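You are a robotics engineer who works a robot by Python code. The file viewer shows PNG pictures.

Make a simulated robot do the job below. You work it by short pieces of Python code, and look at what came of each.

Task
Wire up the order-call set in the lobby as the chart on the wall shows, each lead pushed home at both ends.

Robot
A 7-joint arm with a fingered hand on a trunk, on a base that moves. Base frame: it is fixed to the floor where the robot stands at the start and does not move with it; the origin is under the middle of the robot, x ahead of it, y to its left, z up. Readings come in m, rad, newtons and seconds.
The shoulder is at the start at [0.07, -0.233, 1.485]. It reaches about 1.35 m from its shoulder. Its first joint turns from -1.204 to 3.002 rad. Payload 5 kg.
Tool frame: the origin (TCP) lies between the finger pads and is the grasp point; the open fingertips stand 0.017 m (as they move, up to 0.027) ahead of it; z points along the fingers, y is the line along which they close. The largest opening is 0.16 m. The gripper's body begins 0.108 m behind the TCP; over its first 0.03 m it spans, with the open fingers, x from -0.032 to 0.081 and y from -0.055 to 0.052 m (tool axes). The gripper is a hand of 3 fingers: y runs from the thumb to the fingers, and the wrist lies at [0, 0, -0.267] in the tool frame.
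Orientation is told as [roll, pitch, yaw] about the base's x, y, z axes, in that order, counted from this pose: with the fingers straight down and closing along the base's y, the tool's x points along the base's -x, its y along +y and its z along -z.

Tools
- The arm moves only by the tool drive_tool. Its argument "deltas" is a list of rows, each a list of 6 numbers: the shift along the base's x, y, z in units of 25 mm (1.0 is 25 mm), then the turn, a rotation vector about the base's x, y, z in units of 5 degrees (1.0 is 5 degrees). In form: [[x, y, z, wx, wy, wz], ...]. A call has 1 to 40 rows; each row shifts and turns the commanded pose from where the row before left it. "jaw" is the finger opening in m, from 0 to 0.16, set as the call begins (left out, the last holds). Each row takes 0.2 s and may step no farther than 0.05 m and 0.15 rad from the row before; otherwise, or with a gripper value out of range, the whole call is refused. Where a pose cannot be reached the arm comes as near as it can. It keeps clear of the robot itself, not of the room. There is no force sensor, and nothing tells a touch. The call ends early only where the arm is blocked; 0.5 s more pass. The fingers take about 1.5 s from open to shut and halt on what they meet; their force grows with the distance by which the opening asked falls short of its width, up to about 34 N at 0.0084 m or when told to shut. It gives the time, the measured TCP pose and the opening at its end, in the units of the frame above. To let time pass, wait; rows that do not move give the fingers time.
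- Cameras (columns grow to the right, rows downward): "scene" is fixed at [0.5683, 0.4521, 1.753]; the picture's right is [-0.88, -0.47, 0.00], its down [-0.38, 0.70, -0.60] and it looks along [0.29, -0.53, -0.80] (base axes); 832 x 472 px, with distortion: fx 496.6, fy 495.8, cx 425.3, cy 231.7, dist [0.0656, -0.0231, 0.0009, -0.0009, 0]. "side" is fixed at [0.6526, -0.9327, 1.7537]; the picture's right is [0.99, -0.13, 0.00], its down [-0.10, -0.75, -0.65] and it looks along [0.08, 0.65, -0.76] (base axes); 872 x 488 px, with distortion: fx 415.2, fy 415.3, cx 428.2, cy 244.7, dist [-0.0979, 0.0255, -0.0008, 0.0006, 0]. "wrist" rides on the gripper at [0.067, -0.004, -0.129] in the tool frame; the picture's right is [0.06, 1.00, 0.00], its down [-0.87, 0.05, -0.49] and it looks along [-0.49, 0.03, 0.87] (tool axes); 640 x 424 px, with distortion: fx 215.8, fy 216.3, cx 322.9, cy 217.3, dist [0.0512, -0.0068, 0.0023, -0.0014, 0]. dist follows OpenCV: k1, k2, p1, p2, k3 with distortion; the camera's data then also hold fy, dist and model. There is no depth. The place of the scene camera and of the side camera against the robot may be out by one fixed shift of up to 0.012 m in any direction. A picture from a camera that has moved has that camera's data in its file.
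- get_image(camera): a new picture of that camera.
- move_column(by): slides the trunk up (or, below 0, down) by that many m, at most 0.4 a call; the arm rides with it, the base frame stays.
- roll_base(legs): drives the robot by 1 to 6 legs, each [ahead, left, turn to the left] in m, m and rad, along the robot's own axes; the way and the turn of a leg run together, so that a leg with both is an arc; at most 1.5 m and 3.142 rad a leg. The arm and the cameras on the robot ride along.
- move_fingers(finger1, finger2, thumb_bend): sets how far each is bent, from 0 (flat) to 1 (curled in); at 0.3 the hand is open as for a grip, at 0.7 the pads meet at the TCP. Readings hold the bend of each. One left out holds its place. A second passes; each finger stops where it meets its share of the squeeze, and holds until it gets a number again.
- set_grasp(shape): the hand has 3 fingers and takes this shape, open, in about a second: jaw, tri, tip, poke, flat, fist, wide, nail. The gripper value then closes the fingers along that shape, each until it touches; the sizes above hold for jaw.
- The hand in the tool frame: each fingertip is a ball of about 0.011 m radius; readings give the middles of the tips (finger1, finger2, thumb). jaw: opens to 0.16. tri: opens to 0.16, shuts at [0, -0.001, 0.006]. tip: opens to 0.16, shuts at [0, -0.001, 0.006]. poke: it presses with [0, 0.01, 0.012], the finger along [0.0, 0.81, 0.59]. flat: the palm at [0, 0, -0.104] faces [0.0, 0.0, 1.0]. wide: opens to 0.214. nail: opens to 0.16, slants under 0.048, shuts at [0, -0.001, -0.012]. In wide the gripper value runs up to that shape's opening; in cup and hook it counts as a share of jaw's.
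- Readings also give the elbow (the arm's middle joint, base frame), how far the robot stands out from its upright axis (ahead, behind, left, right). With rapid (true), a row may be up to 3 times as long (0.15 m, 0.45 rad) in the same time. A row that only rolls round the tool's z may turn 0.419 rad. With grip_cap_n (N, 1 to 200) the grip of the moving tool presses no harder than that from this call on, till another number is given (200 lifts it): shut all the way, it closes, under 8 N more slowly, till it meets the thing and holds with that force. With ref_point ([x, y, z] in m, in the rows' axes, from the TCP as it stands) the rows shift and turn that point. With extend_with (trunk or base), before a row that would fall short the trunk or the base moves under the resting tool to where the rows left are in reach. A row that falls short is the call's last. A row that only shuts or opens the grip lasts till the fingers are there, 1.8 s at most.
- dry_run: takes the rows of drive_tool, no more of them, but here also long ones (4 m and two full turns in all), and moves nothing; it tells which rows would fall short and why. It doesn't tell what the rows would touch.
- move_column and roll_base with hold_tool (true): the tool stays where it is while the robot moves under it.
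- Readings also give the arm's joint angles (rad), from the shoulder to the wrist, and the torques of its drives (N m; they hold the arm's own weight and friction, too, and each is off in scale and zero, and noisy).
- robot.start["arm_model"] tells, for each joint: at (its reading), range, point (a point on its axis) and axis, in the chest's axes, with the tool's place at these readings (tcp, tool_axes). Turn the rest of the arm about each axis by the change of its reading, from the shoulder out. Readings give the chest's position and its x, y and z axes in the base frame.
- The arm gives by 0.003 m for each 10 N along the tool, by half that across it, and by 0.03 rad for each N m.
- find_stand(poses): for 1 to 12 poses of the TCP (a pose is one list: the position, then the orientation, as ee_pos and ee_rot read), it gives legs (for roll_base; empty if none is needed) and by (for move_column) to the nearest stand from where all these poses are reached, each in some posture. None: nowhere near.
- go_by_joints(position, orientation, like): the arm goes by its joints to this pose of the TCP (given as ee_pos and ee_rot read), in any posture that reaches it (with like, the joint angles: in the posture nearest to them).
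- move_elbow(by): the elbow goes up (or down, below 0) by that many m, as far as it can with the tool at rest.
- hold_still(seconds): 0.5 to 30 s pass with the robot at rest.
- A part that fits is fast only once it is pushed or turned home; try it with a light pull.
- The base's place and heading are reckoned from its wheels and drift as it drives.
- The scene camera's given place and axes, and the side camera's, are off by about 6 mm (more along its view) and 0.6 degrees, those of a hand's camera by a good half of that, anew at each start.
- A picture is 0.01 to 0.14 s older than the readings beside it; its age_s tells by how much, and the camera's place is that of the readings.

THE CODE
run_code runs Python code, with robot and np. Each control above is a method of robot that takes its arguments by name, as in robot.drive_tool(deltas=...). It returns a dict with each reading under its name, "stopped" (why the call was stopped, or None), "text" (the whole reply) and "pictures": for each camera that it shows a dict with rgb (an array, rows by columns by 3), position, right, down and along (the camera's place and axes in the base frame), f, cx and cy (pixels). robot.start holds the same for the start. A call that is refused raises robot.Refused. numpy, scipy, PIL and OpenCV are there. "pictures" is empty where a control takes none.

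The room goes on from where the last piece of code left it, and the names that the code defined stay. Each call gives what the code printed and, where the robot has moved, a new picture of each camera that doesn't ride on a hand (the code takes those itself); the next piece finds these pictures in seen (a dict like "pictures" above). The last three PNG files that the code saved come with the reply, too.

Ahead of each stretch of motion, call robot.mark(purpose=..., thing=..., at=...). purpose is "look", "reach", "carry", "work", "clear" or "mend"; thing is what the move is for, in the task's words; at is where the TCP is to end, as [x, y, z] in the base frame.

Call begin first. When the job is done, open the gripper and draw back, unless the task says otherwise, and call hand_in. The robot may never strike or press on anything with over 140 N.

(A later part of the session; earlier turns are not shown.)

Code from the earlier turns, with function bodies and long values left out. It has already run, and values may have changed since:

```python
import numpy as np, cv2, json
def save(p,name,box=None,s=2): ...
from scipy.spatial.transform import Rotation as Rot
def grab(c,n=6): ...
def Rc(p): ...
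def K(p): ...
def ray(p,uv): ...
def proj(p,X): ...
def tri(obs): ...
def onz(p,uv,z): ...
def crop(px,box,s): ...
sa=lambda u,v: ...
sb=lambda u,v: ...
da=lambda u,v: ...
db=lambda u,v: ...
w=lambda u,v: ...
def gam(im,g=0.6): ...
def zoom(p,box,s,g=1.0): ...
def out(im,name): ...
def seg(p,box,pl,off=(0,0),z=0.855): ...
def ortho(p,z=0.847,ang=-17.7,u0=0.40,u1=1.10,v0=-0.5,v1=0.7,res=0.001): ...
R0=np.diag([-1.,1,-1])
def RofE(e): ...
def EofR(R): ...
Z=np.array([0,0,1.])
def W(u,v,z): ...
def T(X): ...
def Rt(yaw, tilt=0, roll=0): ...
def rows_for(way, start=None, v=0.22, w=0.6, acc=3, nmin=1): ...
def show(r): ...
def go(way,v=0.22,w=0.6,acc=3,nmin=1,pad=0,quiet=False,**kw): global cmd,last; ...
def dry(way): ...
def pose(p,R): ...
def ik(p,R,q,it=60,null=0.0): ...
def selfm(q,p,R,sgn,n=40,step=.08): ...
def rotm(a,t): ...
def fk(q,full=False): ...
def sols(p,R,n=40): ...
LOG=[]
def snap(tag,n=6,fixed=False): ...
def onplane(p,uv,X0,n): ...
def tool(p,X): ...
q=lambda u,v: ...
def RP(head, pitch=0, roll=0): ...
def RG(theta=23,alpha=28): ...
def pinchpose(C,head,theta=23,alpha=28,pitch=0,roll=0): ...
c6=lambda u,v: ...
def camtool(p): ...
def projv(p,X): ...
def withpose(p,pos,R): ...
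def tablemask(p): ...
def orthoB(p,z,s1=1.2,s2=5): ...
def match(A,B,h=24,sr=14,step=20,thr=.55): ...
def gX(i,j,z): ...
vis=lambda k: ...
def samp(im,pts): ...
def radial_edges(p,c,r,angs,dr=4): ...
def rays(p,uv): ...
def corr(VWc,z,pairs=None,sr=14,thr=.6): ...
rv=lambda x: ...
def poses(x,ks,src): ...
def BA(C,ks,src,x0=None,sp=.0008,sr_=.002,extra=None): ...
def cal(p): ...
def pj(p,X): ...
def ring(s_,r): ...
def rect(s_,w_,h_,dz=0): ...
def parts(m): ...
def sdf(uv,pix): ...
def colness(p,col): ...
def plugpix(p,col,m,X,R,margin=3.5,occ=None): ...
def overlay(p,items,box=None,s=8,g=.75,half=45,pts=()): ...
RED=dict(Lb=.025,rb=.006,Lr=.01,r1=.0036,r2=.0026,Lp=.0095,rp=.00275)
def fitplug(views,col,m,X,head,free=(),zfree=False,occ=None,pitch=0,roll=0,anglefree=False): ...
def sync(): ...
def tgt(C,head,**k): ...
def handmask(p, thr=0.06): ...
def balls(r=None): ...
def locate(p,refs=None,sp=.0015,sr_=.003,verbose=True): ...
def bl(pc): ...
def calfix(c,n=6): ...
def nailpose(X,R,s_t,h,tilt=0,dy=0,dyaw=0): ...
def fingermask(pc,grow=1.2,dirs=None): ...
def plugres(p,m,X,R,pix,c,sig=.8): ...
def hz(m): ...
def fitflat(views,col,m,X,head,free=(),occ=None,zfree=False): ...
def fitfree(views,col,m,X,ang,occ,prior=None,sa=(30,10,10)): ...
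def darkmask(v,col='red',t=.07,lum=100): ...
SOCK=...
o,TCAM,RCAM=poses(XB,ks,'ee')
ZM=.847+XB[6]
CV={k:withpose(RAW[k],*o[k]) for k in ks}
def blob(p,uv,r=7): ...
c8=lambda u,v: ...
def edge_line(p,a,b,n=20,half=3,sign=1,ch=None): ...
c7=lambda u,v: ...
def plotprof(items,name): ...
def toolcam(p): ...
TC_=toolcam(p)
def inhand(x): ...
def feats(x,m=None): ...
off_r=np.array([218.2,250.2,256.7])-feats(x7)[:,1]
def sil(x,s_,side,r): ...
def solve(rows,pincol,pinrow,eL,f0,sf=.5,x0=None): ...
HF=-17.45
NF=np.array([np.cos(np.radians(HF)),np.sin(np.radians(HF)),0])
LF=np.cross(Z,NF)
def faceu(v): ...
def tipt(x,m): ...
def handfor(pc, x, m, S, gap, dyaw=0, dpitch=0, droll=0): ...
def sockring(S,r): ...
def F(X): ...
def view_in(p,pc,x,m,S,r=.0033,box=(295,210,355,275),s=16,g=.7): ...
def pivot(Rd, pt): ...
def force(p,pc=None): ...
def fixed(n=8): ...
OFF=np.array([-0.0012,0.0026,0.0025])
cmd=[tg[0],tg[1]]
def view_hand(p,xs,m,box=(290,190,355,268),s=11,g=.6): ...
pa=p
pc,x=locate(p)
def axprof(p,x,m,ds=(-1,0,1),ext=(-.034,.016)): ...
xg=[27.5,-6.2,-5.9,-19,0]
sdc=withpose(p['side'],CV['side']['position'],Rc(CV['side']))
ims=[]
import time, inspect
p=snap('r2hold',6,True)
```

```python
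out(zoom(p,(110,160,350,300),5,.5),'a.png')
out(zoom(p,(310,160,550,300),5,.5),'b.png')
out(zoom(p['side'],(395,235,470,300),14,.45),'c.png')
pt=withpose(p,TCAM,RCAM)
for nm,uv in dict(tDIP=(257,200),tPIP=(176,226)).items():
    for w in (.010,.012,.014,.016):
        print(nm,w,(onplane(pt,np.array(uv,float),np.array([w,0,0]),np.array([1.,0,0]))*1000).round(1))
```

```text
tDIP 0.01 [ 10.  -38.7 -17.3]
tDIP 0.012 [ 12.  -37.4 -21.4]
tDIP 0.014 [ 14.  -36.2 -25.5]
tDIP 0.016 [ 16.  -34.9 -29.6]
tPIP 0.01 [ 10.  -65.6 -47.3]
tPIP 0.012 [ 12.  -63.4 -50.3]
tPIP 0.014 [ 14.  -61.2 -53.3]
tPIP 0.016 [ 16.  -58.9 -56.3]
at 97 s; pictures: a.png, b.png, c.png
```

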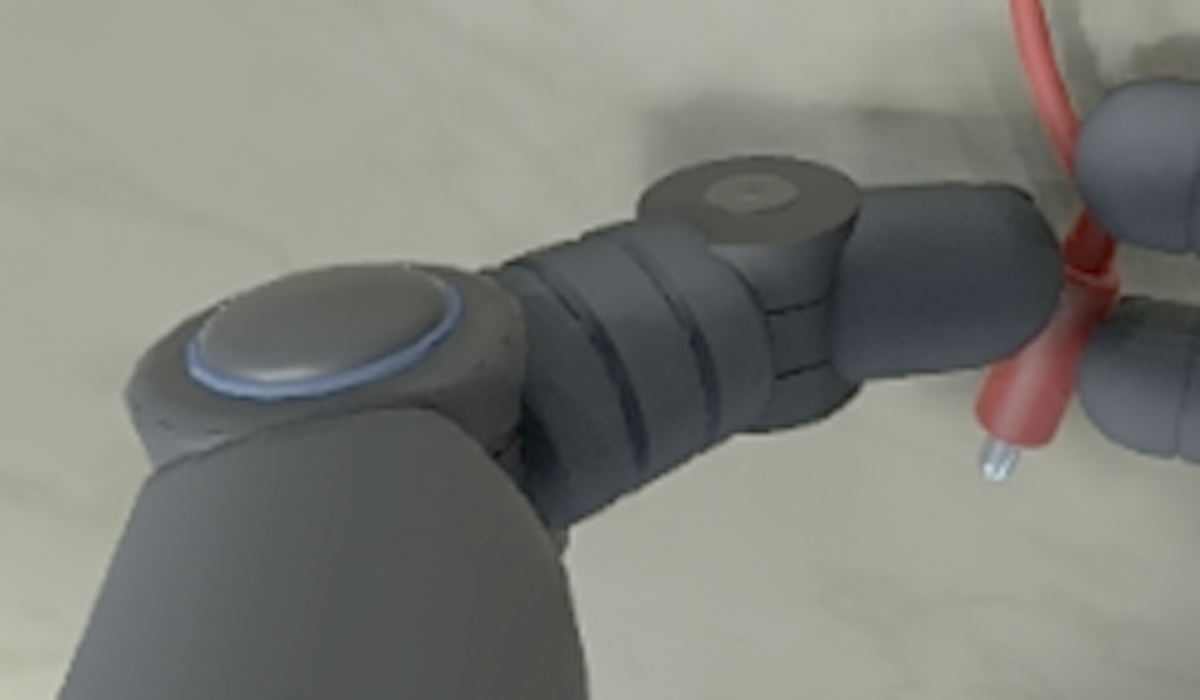

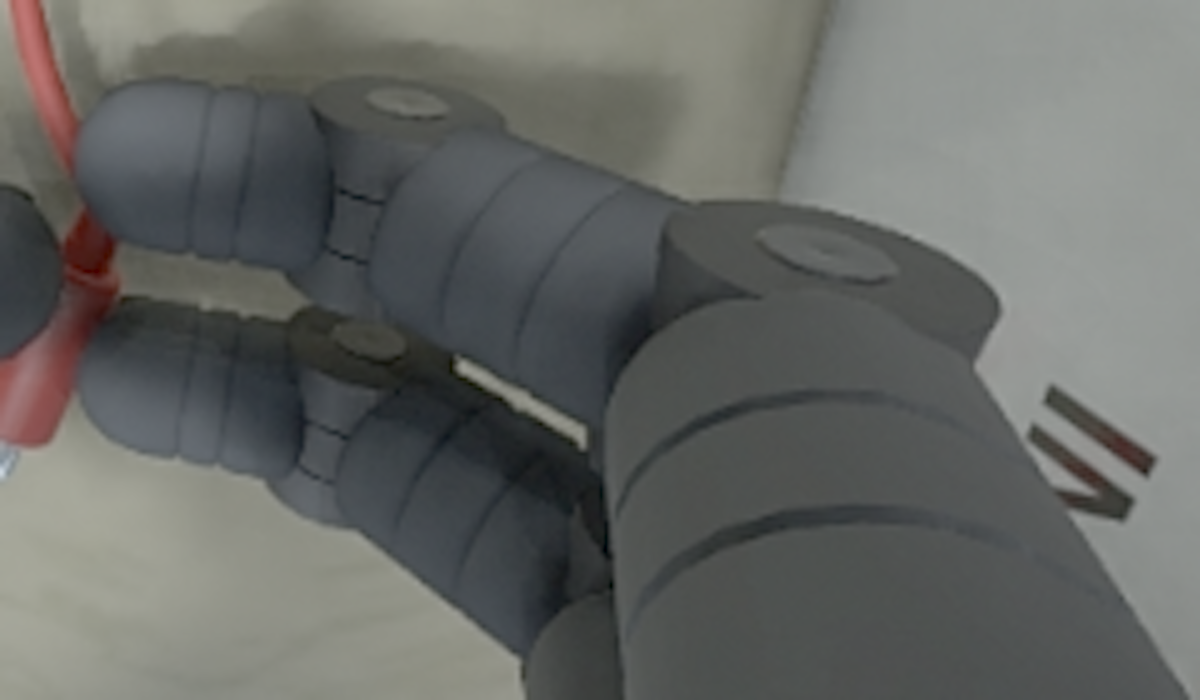

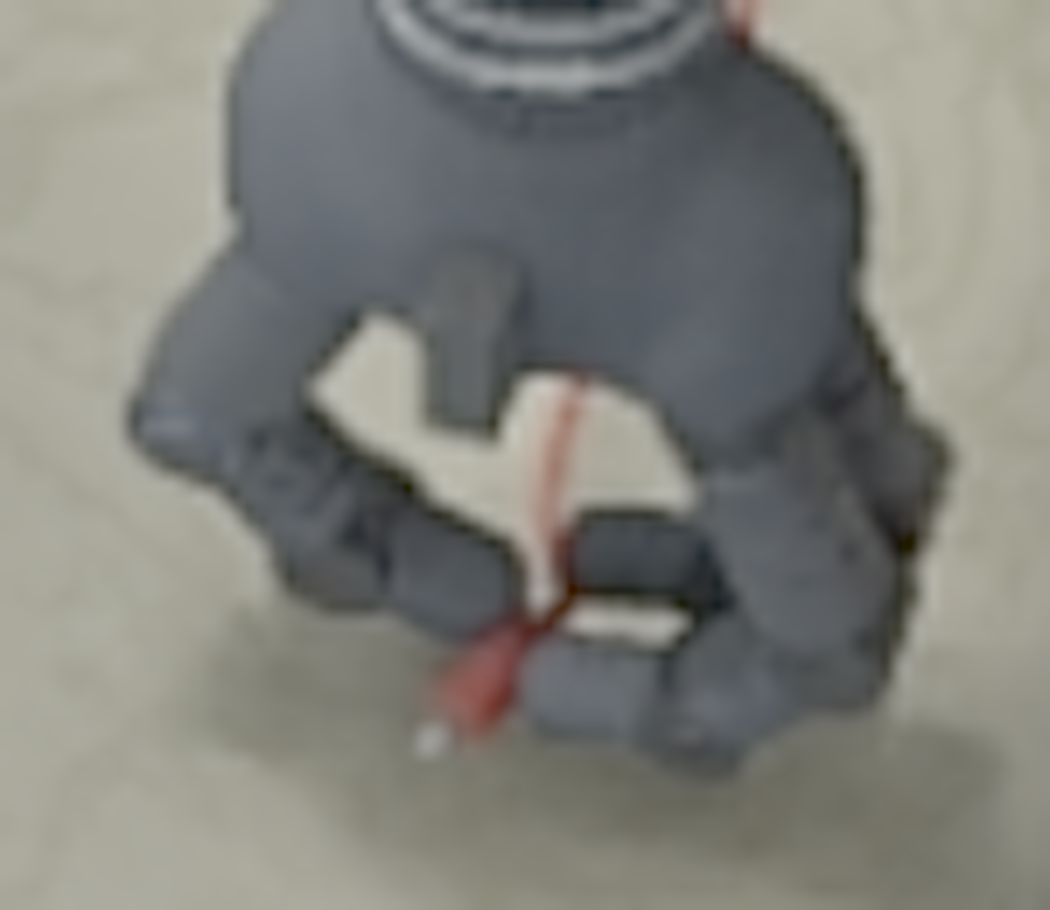

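```python
def handballs(tips):
    B=[]
    t=tips[2];ch=[(t,.0119),(np.array([0,t[1]-.0247,t[2]-.0075]),.013),(np.array([0,-.062,-.052]),.016),(np.array([0,-.035,-.11]),.018)]
    chains=[('thumb',ch)]
    for k,x in ((0,.015),(1,-.015)):
        t=np.r_[x,tips[k][1:]];chains.append(('f%d'%(k+1),[(t,.0106),(t+[0,.0257,-.0083],.0115),(np.array([x,.066,-.048]),.014),(np.array([x,.038,-.104]),.015)]))
    for nm,ch in chains:
        for i in range(3):
            for u_ in np.linspace(0,1,7):
                B.append((nm+str(i),ch[i][0]*(1-u_)+ch[i+1][0]*u_,ch[i][1]*(1-u_)+ch[i+1][1]*u_))
    return B
def clear(P_,R_,tips,S,top):
    res={}
    for nm,c,r in handballs(tips):
        X=P_+R_@c;dn=-(X-S)@NF;dz=X[2]-(ZM+top)
        d=(np.hypot(max(dn,0),max(dz,0)) if (dn>0 or dz>0) else max(dn,dz))-r
        res[nm]=min(res.get(nm,9),d);res['table']=min(res.get('table',9),X[2]-ZM-r)
    return {k:round(v*1000,1) for k,v in res.items() if k in('thumb0','thumb1','thumb2','f20','f21','table')}
xh=np.array([26.3,-6.0,-7.6,-18,-6])
Sp=W(faceu(.321),.321,.885)
X,R=inhand(xh)
for roll in (0,-15,-25,-32):
  for dyaw,dp in ((0,0),(-3,0),(-3,3),(-5,4)):
    Rw=RP(HF+dyaw,dp,roll)@R.T;P_=Sp-Rw@X
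    print(roll,dyaw,dp,clear(P_,Rw,p['tips'],Sp,.078), 'thumbdir z',(Rw@[0,-1,0])[2].round(2))
```

```text
0 0 0 {'thumb0': np.float64(0.7), 'table': np.float64(30.7), 'thumb1': np.float64(-12.0), 'thumb2': np.float64(-12.0), 'f20': np.float64(4.9), 'f21': np.float64(11.1)} thumbdir z -0.03
0 -3 0 {'thumb0': np.float64(2.7), 'table': np.float64(30.7), 'thumb1': np.float64(-9.3), 'thumb2': np.float64(-9.3), 'f20': np.float64(4.3), 'f21': np.float64(9.1)} thumbdir z -0.03
0 -3 3 {'thumb0': np.float64(3.5), 'table': np.float64(29.9), 'thumb1': np.float64(-7.1), 'thumb2': np.float64(-7.1), 'f20': np.float64(4.5), 'f21': np.float64(9.8)} thumbdir z -0.02
0 -5 4 {'thumb0': np.float64(5.1), 'table': np.float64(29.6), 'thumb1': np.float64(-4.3), 'thumb2': np.float64(-4.3), 'f20': np.float64(4.1), 'f21': np.float64(8.7)} thumbdir z -0.01
-15 0 0 {'thumb0': np.float64(0.7), 'table': np.float64(27.2), 'thumb1': np.float64(-6.4), 'thumb2': np.float64(1.2), 'f20': np.float64(4.9), 'f21': np.float64(11.1)} thumbdir z 0.21
-15 -3 0 {'thumb0': np.float64(2.4), 'table': np.float64(27.2), 'thumb1': np.float64(-4.6), 'thumb2': np.float64(1.8), 'f20': np.float64(4.2), 'f21': np.float64(9.0)} thumbdir z 0.21
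-15 -3 3 {'thumb0': np.float64(3.7), 'table': np.float64(26.4), 'thumb1': np.float64(-2.6), 'thumb2': np.float64(2.8), 'f20': np.float64(4.3), 'f21': np.float64(9.2)} thumbdir z 0.23
-15 -5 4 {'thumb0': np.float64(5.2), 'table': np.float64(26.1), 'thumb1': np.float64(-0.5), 'thumb2': np.float64(4.0), 'f20': np.float64(3.8), 'f21': np.float64(7.8)} thumbdir z 0.24
-25 0 0 {'thumb0': np.float64(0.7), 'table': np.float64(21.8), 'thumb1': np.float64(-4.1), 'thumb2': np.float64(8.5), 'f20': np.float64(4.9), 'f21': np.float64(11.1)} thumbdir z 0.37
-25 -3 0 {'thumb0': np.float64(2.2), 'table': np.float64(21.8), 'thumb1': np.float64(-2.7), 'thumb2': np.float64(8.8), 'f20': np.float64(4.2), 'f21': np.float64(8.9)} thumbdir z 0.37
-25 -3 3 {'thumb0': np.float64(3.7), 'table': np.float64(20.6), 'thumb1': np.float64(-0.7), 'thumb2': np.float64(9.5), 'f20': np.float64(4.2), 'f21': np.float64(8.8)} thumbdir z 0.39
-25 -5 4 {'thumb0': np.float64(5.2), 'table': np.float64(20.2), 'thumb1': np.float64(1.0), 'thumb2': np.float64(10.2), 'f20': np.float64(3.6), 'f21': np.float64(7.3)} thumbdir z 0.39
-32 0 0 {'thumb0': np.float64(0.7), 'table': np.float64(16.9), 'thumb1': np.float64(-3.2), 'thumb2': np.float64(12.4), 'f20': np.float64(4.9), 'f21': np.float64(11.1)} thumbdir z 0.48
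-32 -3 0 {'thumb0': np.float64(1.9), 'table': np.float64(16.9), 'thumb1': np.float64(-2.0), 'thumb2': np.float64(12.6), 'f20': np.float64(4.2), 'f21': np.float64(9.0)} thumbdir z 0.48
-32 -3 3 {'thumb0': np.float64(3.7), 'table': np.float64(15.7), 'thumb1': np.float64(0.2), 'thumb2': np.float64(13.2), 'f20': np.float64(4.1), 'f21': np.float64(8.6)} thumbdir z 0.49
-32 -5 4 {'thumb0': np.float64(5.0), 'table': np.float64(15.3), 'thumb1': np.float64(1.7), 'thumb2': np.float64(13.7), 'f20': np.float64(3.5), 'f21': np.float64(7.0)} thumbdir z 0.5
at 97 s; pictures: none, as the robot has not moved
```

```python
sc,sd=fixed(8)
print(SOCK)
SP={}
for k in ['pagers','kscreen','mic','kchime','out']:
    uv,n=blob(sc,SOCK[k],r=4 if k not in('kscreen','out') else 6)
    X=onplane(sc,uv,W(faceu(.3),.3,.885),NF);SP[k]=X;print(k,uv.round(2),n.round(1),T(X).round(4))
out(zoom(sc,(325,205,445,295),9,.7),'a.png')
Sp=SP['pagers']
X,R=inhand(xh);Rw=RP(HF-3,2,-28)@R.T
Ppre=Sp-NF*.025-Rw@tipt(xh,RED)-OFF
print(T(Ppre),np.degrees(Rot.from_matrix(Rw@R0.T).as_euler('xyz')))
from scipy.spatial.transform import Slerp
sl=Slerp([0,1],Rot.from_matrix([cmd[1],Rw]))
way=[(W(.800,-.03,.915),sl(.1).as_matrix()),(W(.805,.12,.945),sl(.55).as_matrix()),(W(.825,.27,.92),sl(.92).as_matrix()),(Ppre,Rw)]
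print(dry(way+[(Ppre+NF*.045,Rw)]))
```

```text
{'charger': (286.0, 322.4), 'pagers': (350.8, 274.0), 'kscreen': (373.8, 257.2), 'mic': (395.4, 240.6), 'kchime': (416.2, 225.2), 'out': (460.8, 191.6), 'screen': (486.6, 172.6), 'chime': (529.6, 140.4)}
pagers [350.37 273.58] 6.6 [0.9093 0.3224 0.8873]
kscreen [373.59 256.22] 18.0 [0.9096 0.2601 0.8876]
mic [394.2  239.74] 7.4 [0.9098 0.2017 0.8915]
kchime [415.   223.81] 6.6 [0.9101 0.1402 0.8932]
out [460.25 190.78] 18.6 [ 0.9107 -0.0044  0.8911]
[0.8494 0.3176 0.8804] [-25.9287  11.5194  -7.1044]
every row is in reach
fingertips at the last pose, as now bent (base frame): [[0.937, 0.048, 0.891], [0.966, 0.046, 0.885], [0.951, 0.027, 0.9]]
at 97 s; pictures: scene, side, a.png
```

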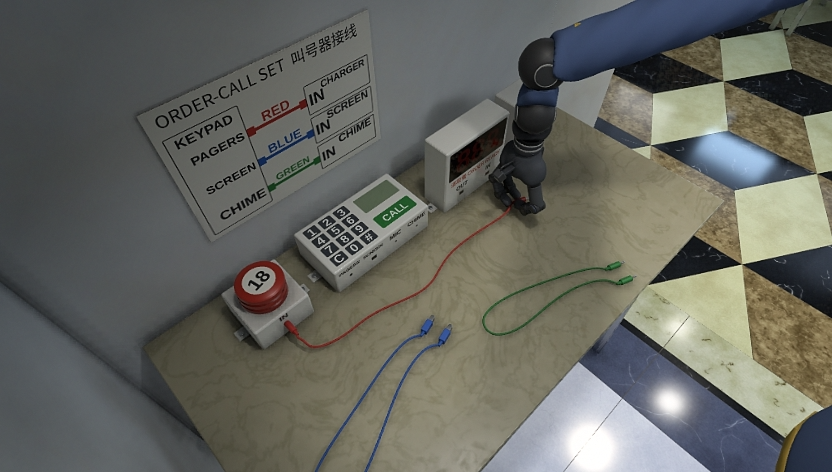

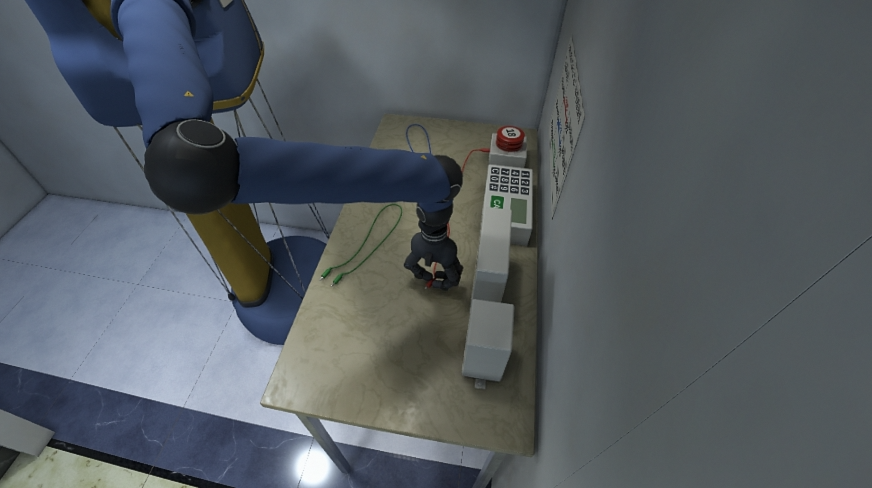

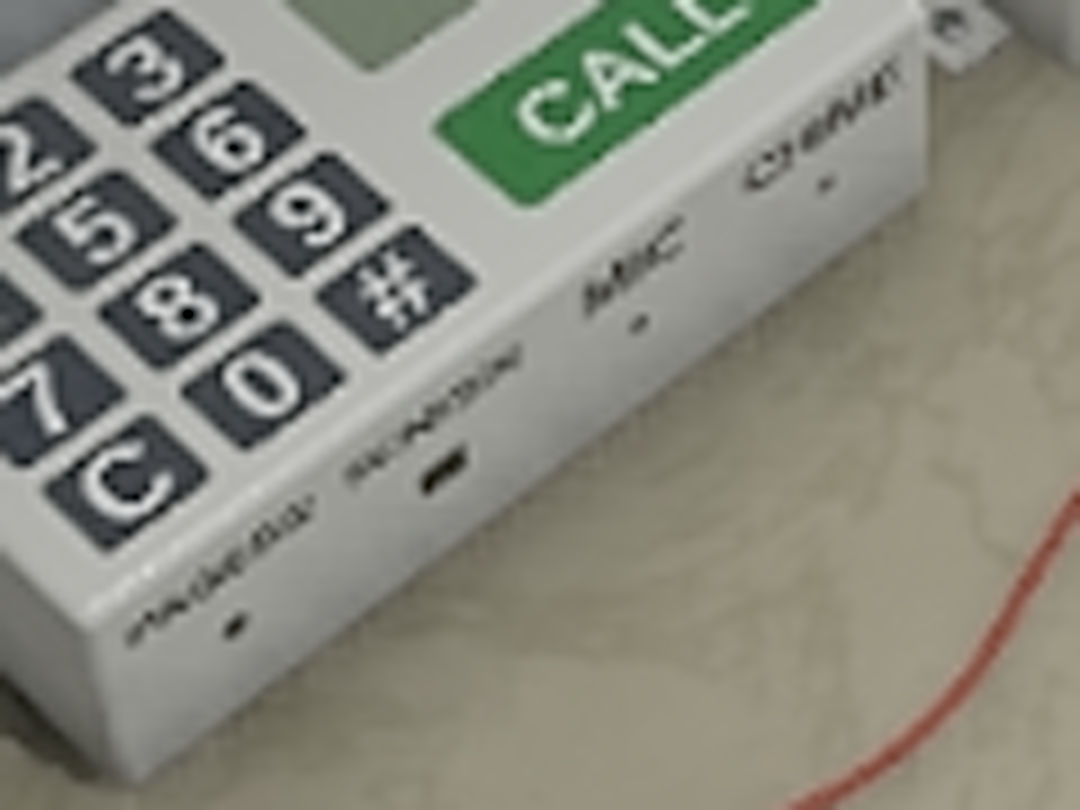

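```python
robot.mark(purpose='carry',thing='red lead to keypad PAGERS',at=[float(a) for a in Ppre])
go(way,v=.16,w=.55,acc=4)
p=snap('r2pre',8,True);pc,_=locate(p)
out(zoom(p,(0,0,640,424),2,.7),'a.png')
out(view_hand(p,[xh],RED,box=(270,190,370,305),s=8),'b.png')
```

```text
t 102.2 stop None pos [0.9031 0.0474 0.8831] uvz [0.8459 0.3197 0.8831] rot [-25.84  11.75  -7.22] 
  err mm(uvz) [-3.5  2.1  2.7] deg [ 0.11  0.21 -0.13] gap 0.0 bend [0.75, 0.74, 0.85] 
  tips [[0.0148, 0.0081, -0.0123], [-0.0154, 0.011, -0.0114], [0.0007, -0.0128, -0.0128]] 
  q [1.581, 0.213, -2.316, 1.323, -1.347, 0.208, 1.152] tau [60.67, 0.01, 8.68, -4.85, -1.71, -0.19, -0.26]
r2pre 388 corr [ 0.5 -0.6 -0.4 -1.6  0.8  1.1] sg [0.1 0.1 0.2 0.4 1.3 0.4] rms 0.2 true-cmd [-2.1  2.5  2.3]
at 102 s; pictures: scene, side, a.png, b.png
```

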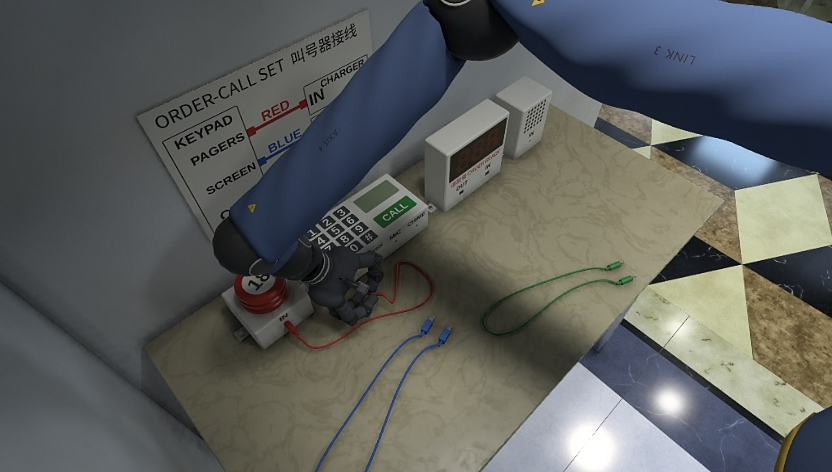

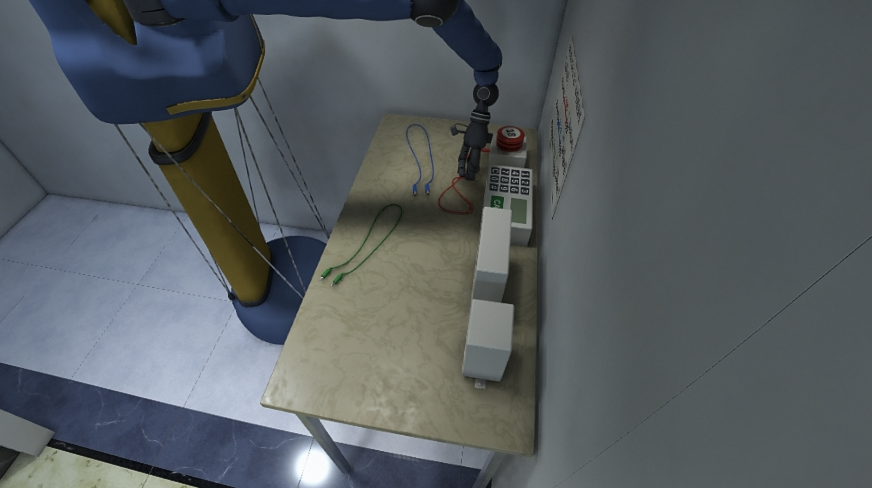

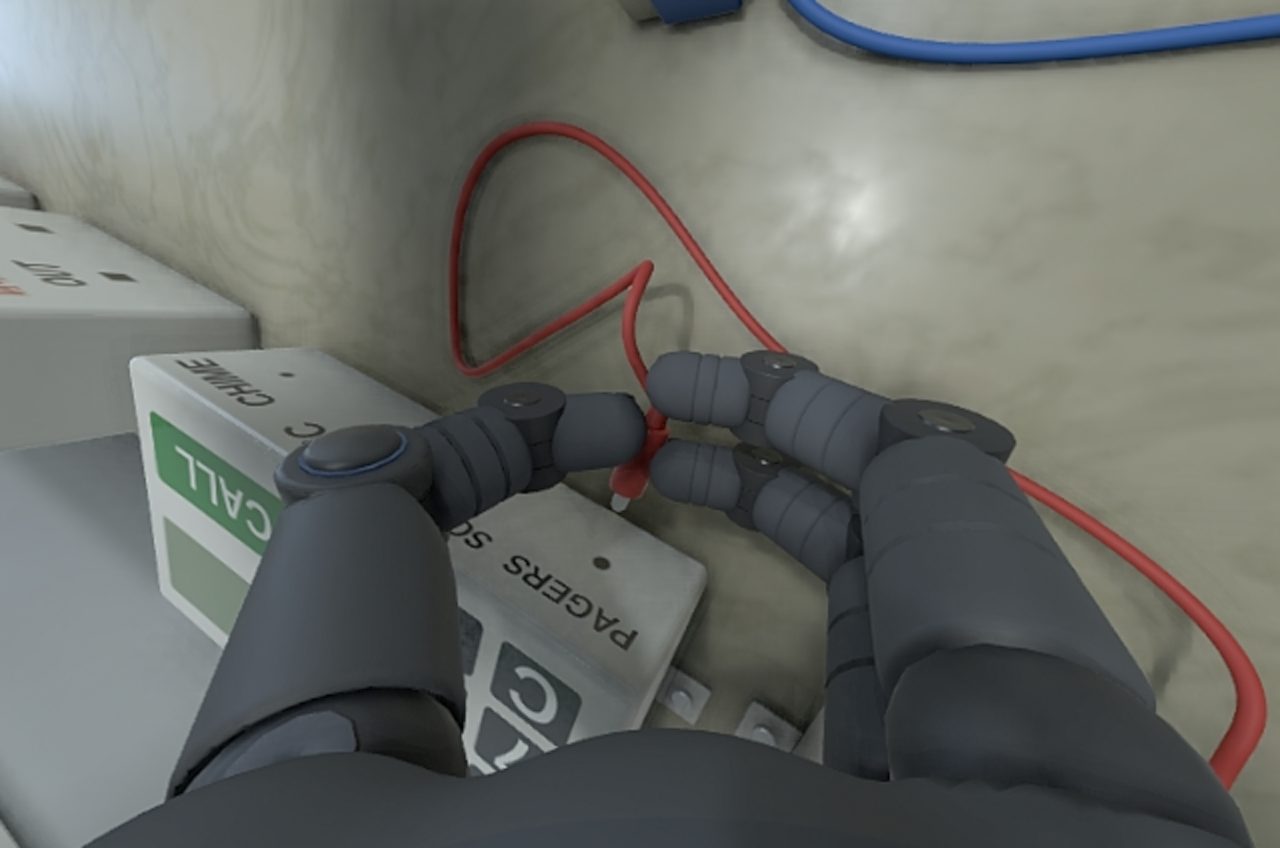

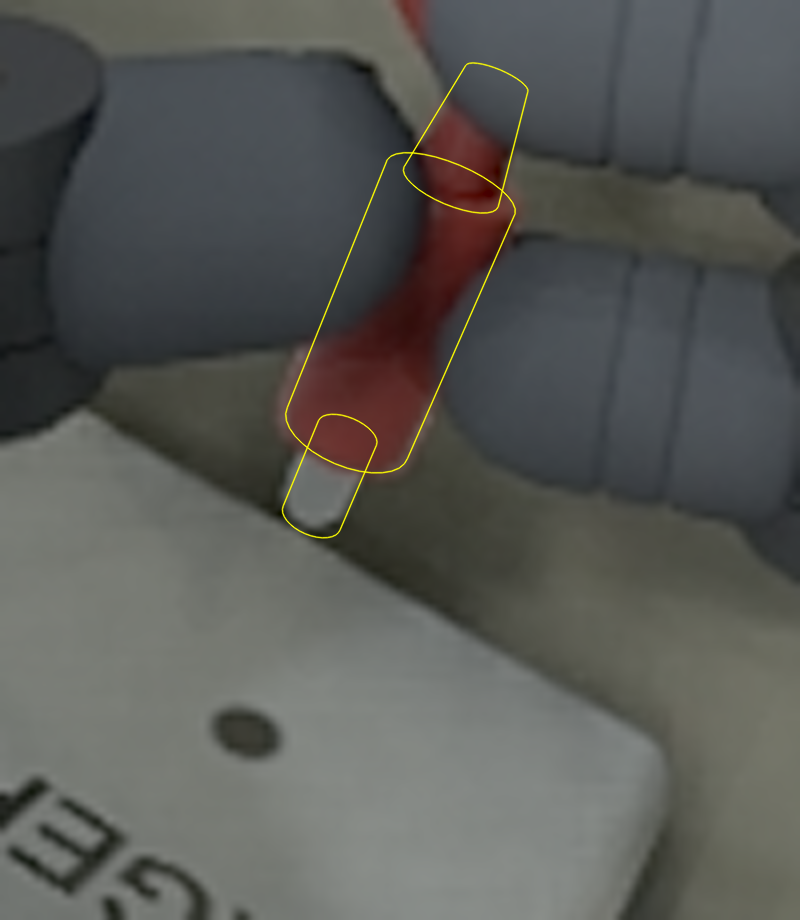

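```python
uv,n=blob(p,(300.5,281.3),r=8);print(uv,n)
Sp=onplane(pc,uv,W(faceu(.32),.32,.885),NF);print(T(Sp))
for k,uv0,r in (('kchime',(143.3,187.2),4),('out',(59,138),11),('screen',(18,114),11)):
    uv_,n=blob(p,uv0,r);print(k,uv_,T(onplane(pc,uv_,W(faceu(.32),.32,.885),NF)).round(4))
# bottom edge of keypad
for uv_ in ((283,243),(300,254),(345,279.5)):
    print('edge',T(onz(pc,np.array(uv_,float),ZM)).round(4))
view_in(p,pc,xh,RED,Sp,box=(285,215,345,295),s=12)
Xt,Rtl=inhand(xh);Xw=pc['ee']+pc['R']@Xt;Rw=pc['R']@Rtl
scc=withpose(p['scene'],CV['scene']['position'],Rc(CV['scene']))
out(overlay(scc,[(RED,Xw,Rw)],half=25,s=18,g=.55,pts=bl(pc)),'c.png')
```

```text
[300.3102 281.1759] 41.97797222486702
[0.9093 0.3223 0.8853]
kchime [142.9927 186.952 ] [0.9101 0.1361 0.8852]
out [ 58.6047 137.8241] [ 0.9108 -0.0086  0.8852]
screen [ 17.0945 109.8342] [ 0.9112 -0.1184  0.8789]
edge [0.9122 0.2809 0.8494]
edge [0.9134 0.3013 0.8494]
edge [0.9129 0.349  0.8494]
tip - socket (n,l,z) mm [-25.82  -0.24   1.65]
at 102 s; pictures: a.png, b.png, c.png
```

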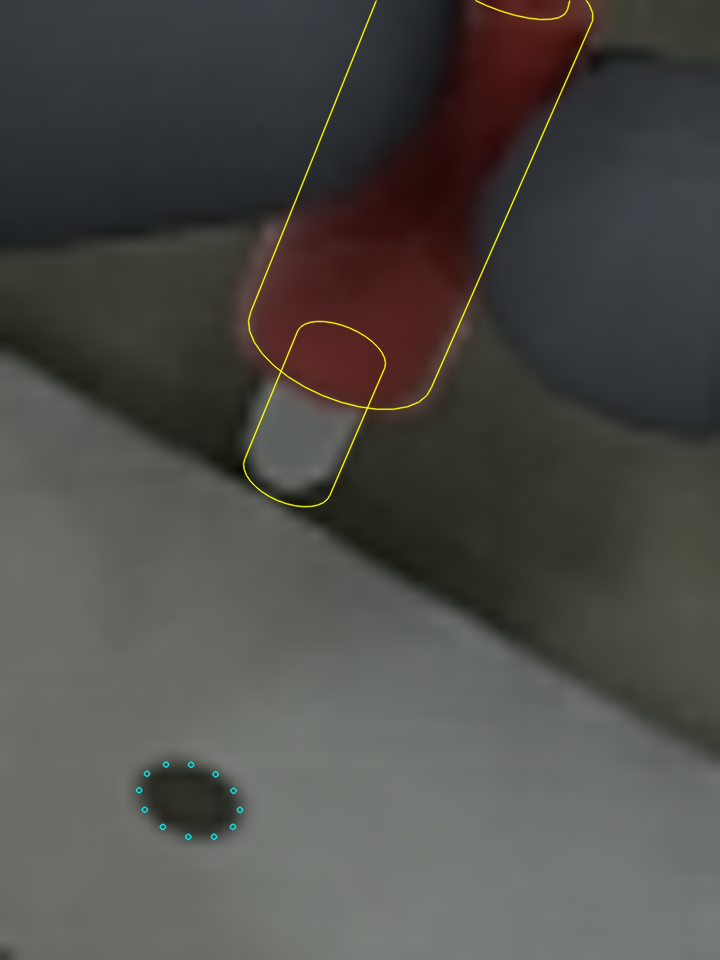

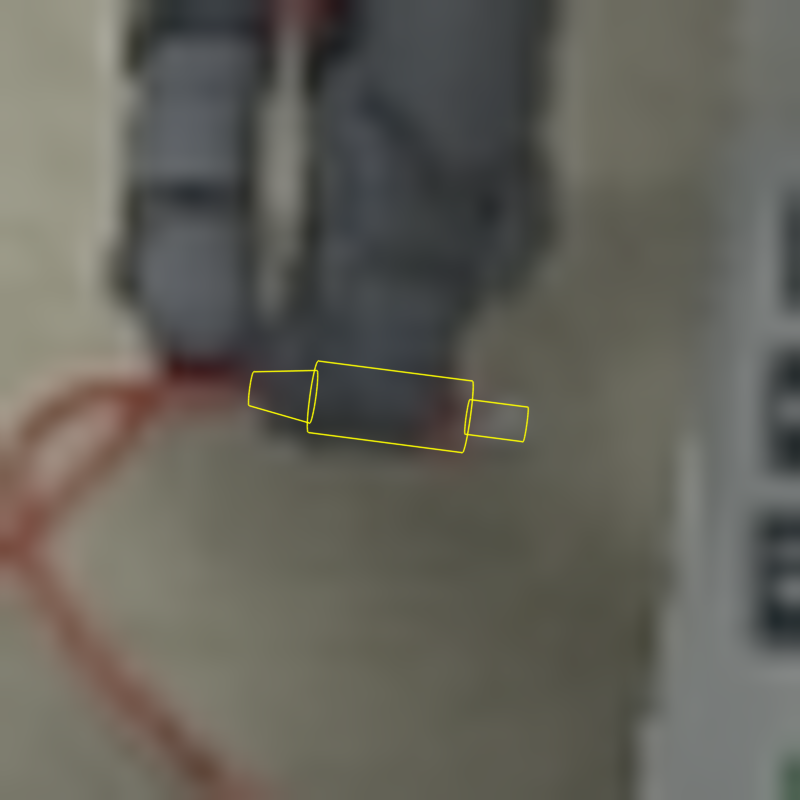

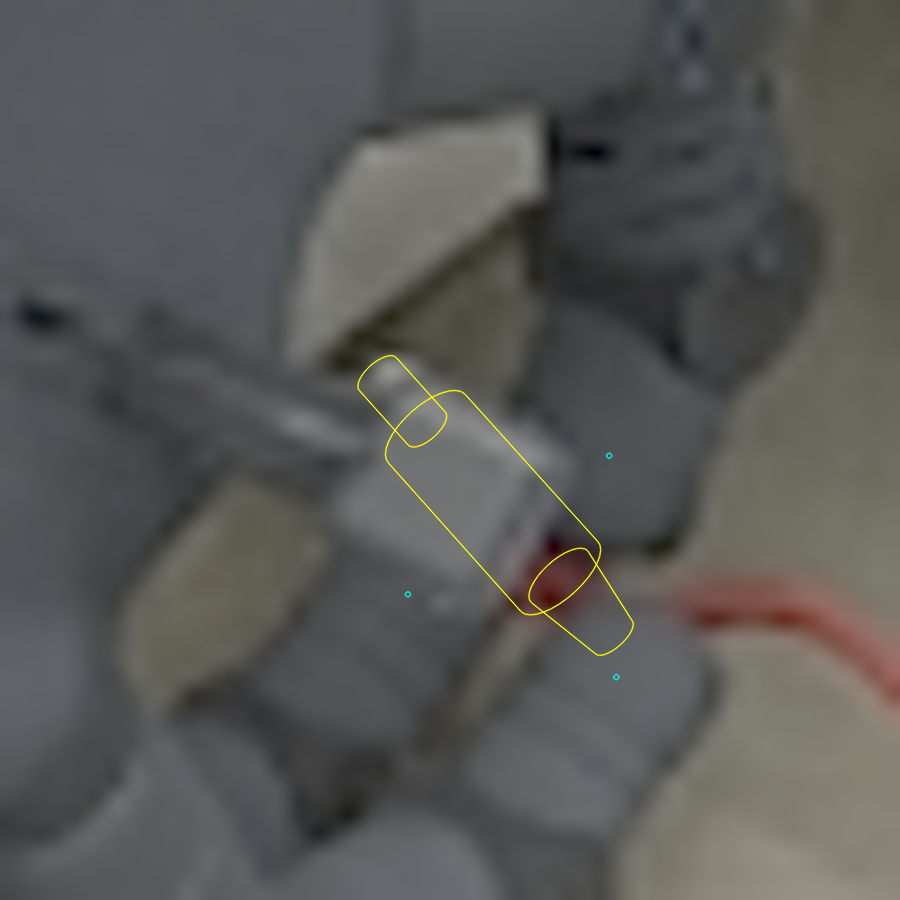

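```python
ph=[q for q in LOG if q['tag']=='r2hold'][-1];pch,_=locate(ph)
X,R=inhand(xh)
for s_ in (.005,.0065,.008,.0093): print(s_,pj(TC_,X+R[:,0]*s_).round(2))
sdc=withpose(ph['side'],CV['side']['position'],Rc(CV['side']))
Xw=pch['ee']+pch['R']@X;Rw=pch['R']@R
out(overlay(sdc,[(RED,Xw,Rw)],half=16,s=28,g=.55,pts=bl(pch)),'a.png')
out(zoom(p,(298,238,322,262),36,.7),'b.png')
# the earlier red-1 picture for comparison
print([q['tag'] for q in LOG])
```

```text
r2hold 621 corr [ 0.4  0.7  0.  -2.2  0.3 -0.2] sg [0.1 0.1 0.1 0.5 0.3 0.4] rms 0.13 true-cmd [-0.5  2.1  2.4]
0.005 [310.5  249.38]
0.0065 [309.78 251.09]
0.008 [309.07 252.79]
0.0093 [308.45 254.25]
['afterbase', 'hover1', 'hover1b', 'hover1c', 'poke', 'poke2', 'pre1', 'free', 'open2', 'pre2', 'down1', 'close1', 'close2', 'close3', 'open3', 'pre4', 'close4', 'lift1', 'nail1', 'nail2', 'nail3', 'nail4', 'nail5', 'nail6', 'nail7', 'nail8', 'nail9', 'nail10', 'nail11', 'chg1', 'chg2', 'chg3', 'chg4', 'chg5', 'chg6', 'chg7', 'chg8', 'r2a', 'r2b', 'r2c', 'r2d', 'r2e', 'ctx0', 'r2hold', 'r2pre']
at 102 s; pictures: a.png, b.png
```

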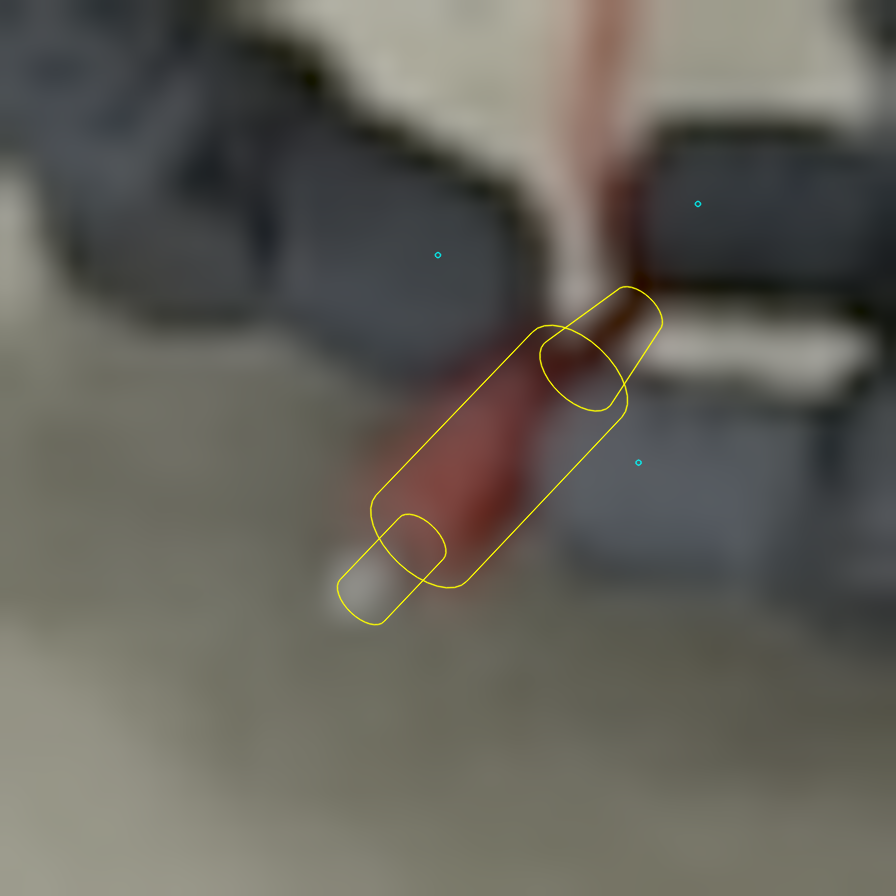

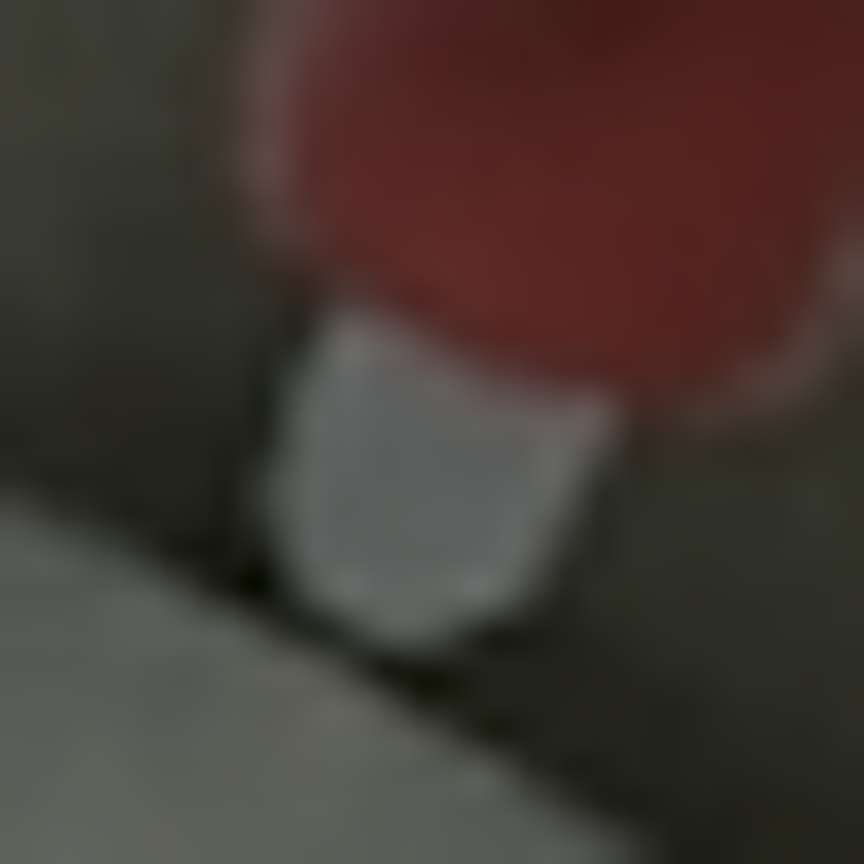

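```python
xh=np.array([26.3,-6.4,-7.7,-19.3,-6])
tg=handfor(pc,xh,RED,Sp,.002,dyaw=-4,dpitch=2,droll=-28)
print(T(tg[0]-cmd[0])*1000,np.degrees(Rot.from_matrix(tg[1]@cmd[1].T).as_rotvec()))
go([tg],v=.04,acc=2)
p=snap('r2g2',8,True);pc,_=locate(p)
uv,n=blob(p,pj(pc,Sp),r=6);print(uv,pj(pc,Sp))
view_in(p,pc,xh,RED,Sp,box=(285,225,335,275),s=18)
out(zoom(p,(285,225,335,275),18,.7),'c.png')
```

```text
[23.7006  0.7104 -1.7977] [0.2813 0.2704 0.2136]
t 103.3 stop None pos [0.927  0.0415 0.8804] uvz [0.8705 0.3214 0.8804] rot [-25.84  11.75  -7.16] 
  err mm(uvz) [-2.6  3.   1.8] deg [-0.17 -0.06 -0.29] gap 0.0 bend [0.75, 0.74, 0.85] 
  tips [[0.0148, 0.0081, -0.0123], [-0.0154, 0.011, -0.0114], [0.0007, -0.0128, -0.0128]] 
  q [1.569, 0.195, -2.325, 1.243, -1.349, 0.229, 1.094] tau [61.82, 0.27, 7.91, -5.6, -1.67, -0.28, -0.24]
r2g2 260 corr [ 0.1 -0.7  0.  -0.7  0.5 -0.4] sg [0.1 0.2 0.2 0.7 1.6 0.6] rms 0.18 true-cmd [-1.5  2.9  1.8]
[306.4902 256.043 ] [306.2699 255.886 ]
tip - socket (n,l,z) mm [-1.56  0.45 -0.31]
at 103 s; pictures: scene, side, a.png, b.png, c.png
```

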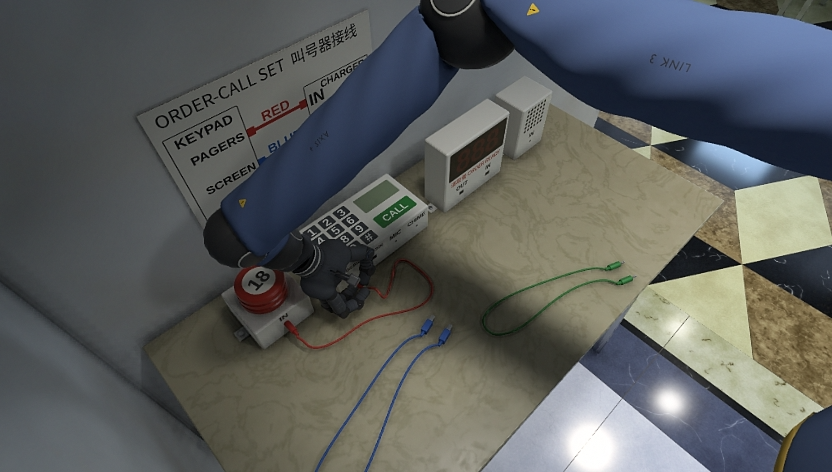

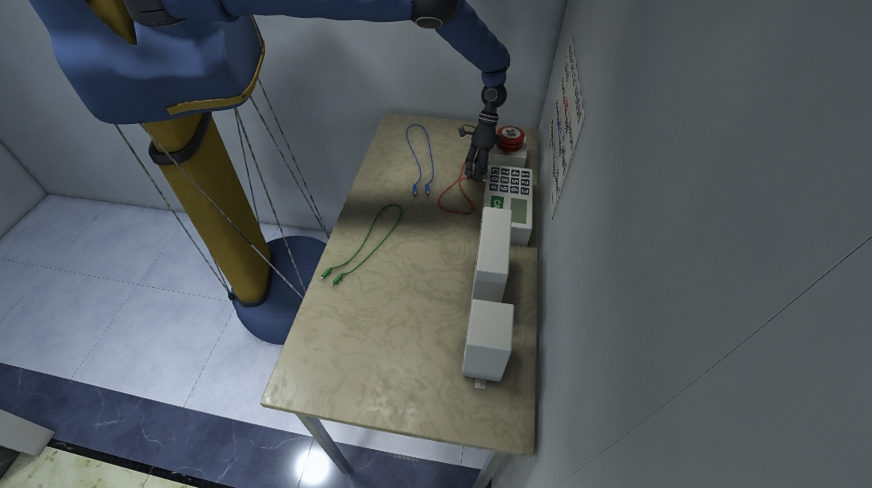

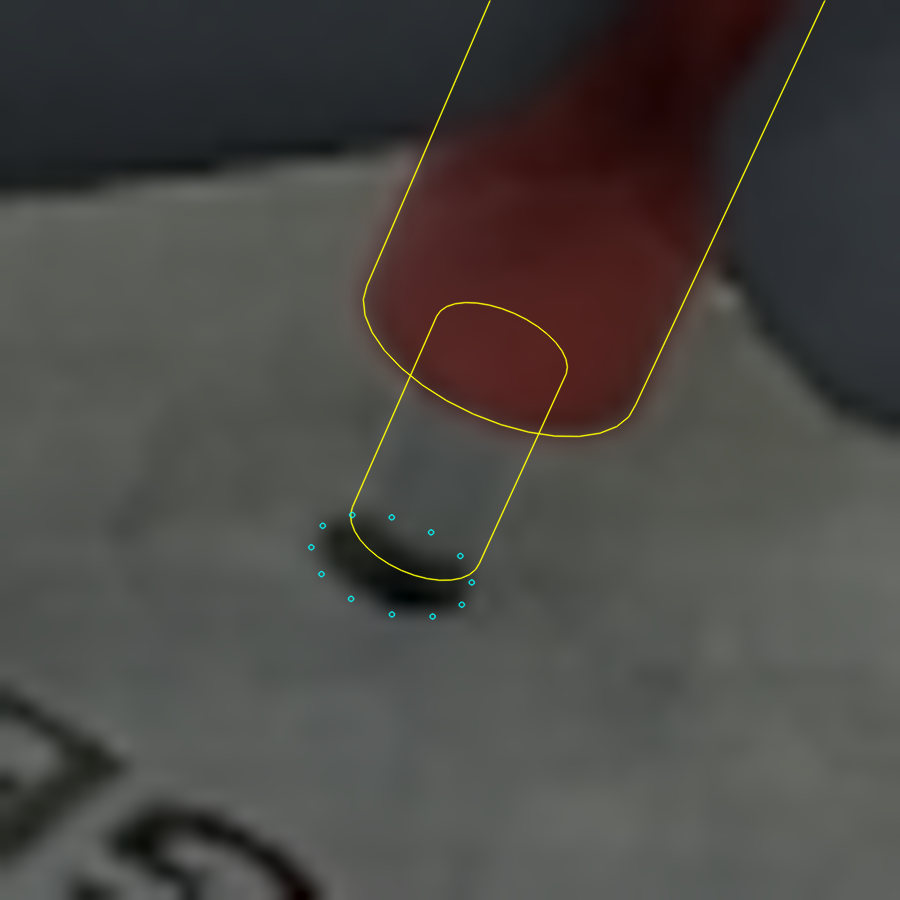

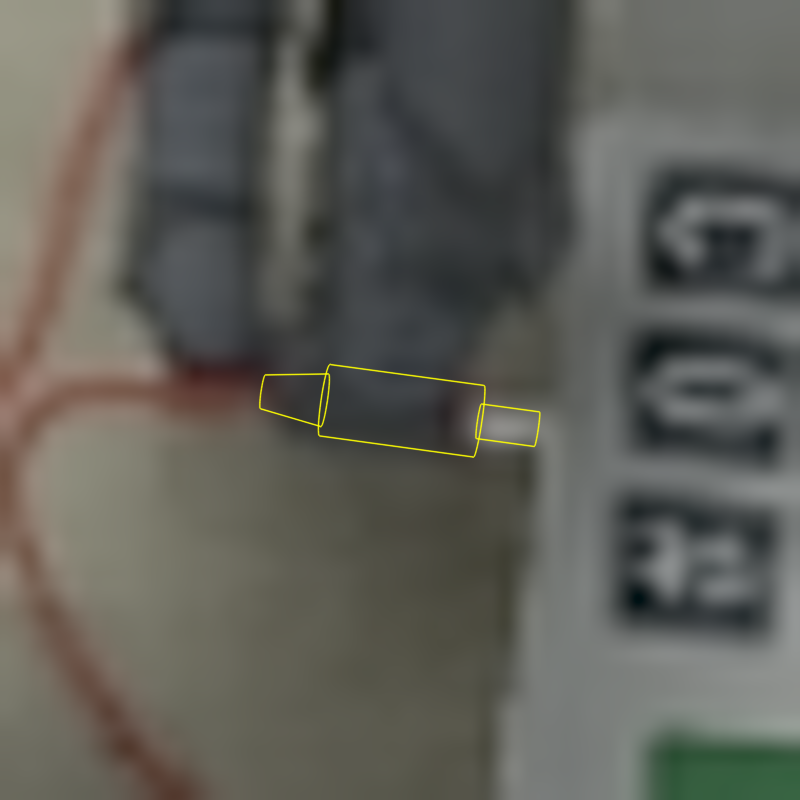

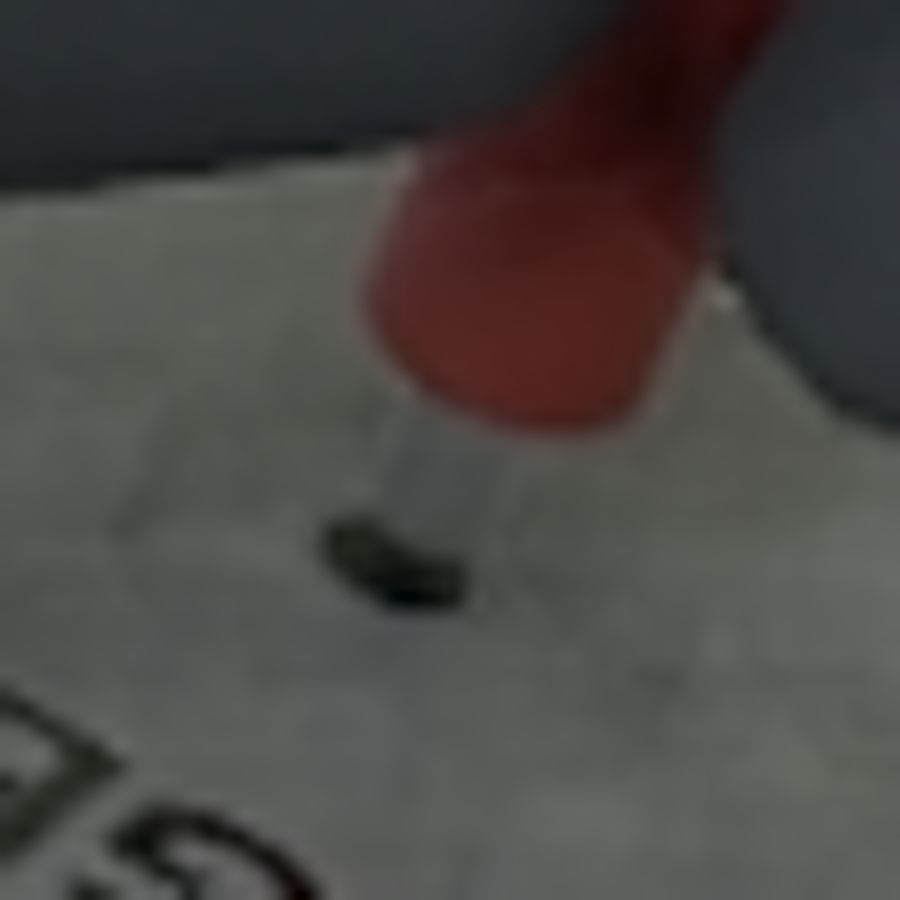

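```python
robot.mark(purpose='work',thing='red lead into keypad PAGERS',at=[float(a) for a in cmd[0]+NF*.011])
go([(cmd[0]+NF*.008-LF*.0006+Z*.0003,cmd[1])],v=.012,acc=1)
p=snap('r2in1',8,True);pc,_=locate(p)
view_in(p,pc,xh,RED,Sp,box=(280,200,350,275),s=13)
out(zoom(p,(280,200,350,275),13,.6),'c.png')
print(clear(pc['ee'],pc['R'],p['tips'],Sp,.078))
```

```text
t 104.5 stop None pos [0.9315 0.0379 0.8809] uvz [0.8759 0.3193 0.8809] rot [-25.38  12.09  -7.16] 
  err mm(uvz) [-5.2  1.6  2. ] deg [ 0.32  0.23 -0.38] gap 0.0 bend [0.75, 0.74, 0.85] 
  tips [[0.0151, 0.0081, -0.0118], [-0.0154, 0.011, -0.0114], [0.0007, -0.0128, -0.0128]] 
  q [1.567, 0.197, -2.325, 1.222, -1.347, 0.239, 1.07] tau [66.62, 1.8, 7.15, -10.05, -0.96, -2.41, -0.27]
r2in1 230 corr [ 0.9  0.3 -0.1 -1.9 -0.7  2.6] sg [0.1 0.2 0.3 0.9 1.8 0.7] rms 0.17 true-cmd [-3.6  3.4  1.9]
tip - socket (n,l,z) mm [ 4.29 -0.34 -0.12]
{'thumb0': np.float64(8.1), 'table': np.float64(18.7), 'thumb1': np.float64(3.0), 'thumb2': np.float64(11.9), 'f20': np.float64(9.2), 'f21': np.float64(13.9)}
at 104 s; pictures: scene, side, a.png, b.png, c.png
```

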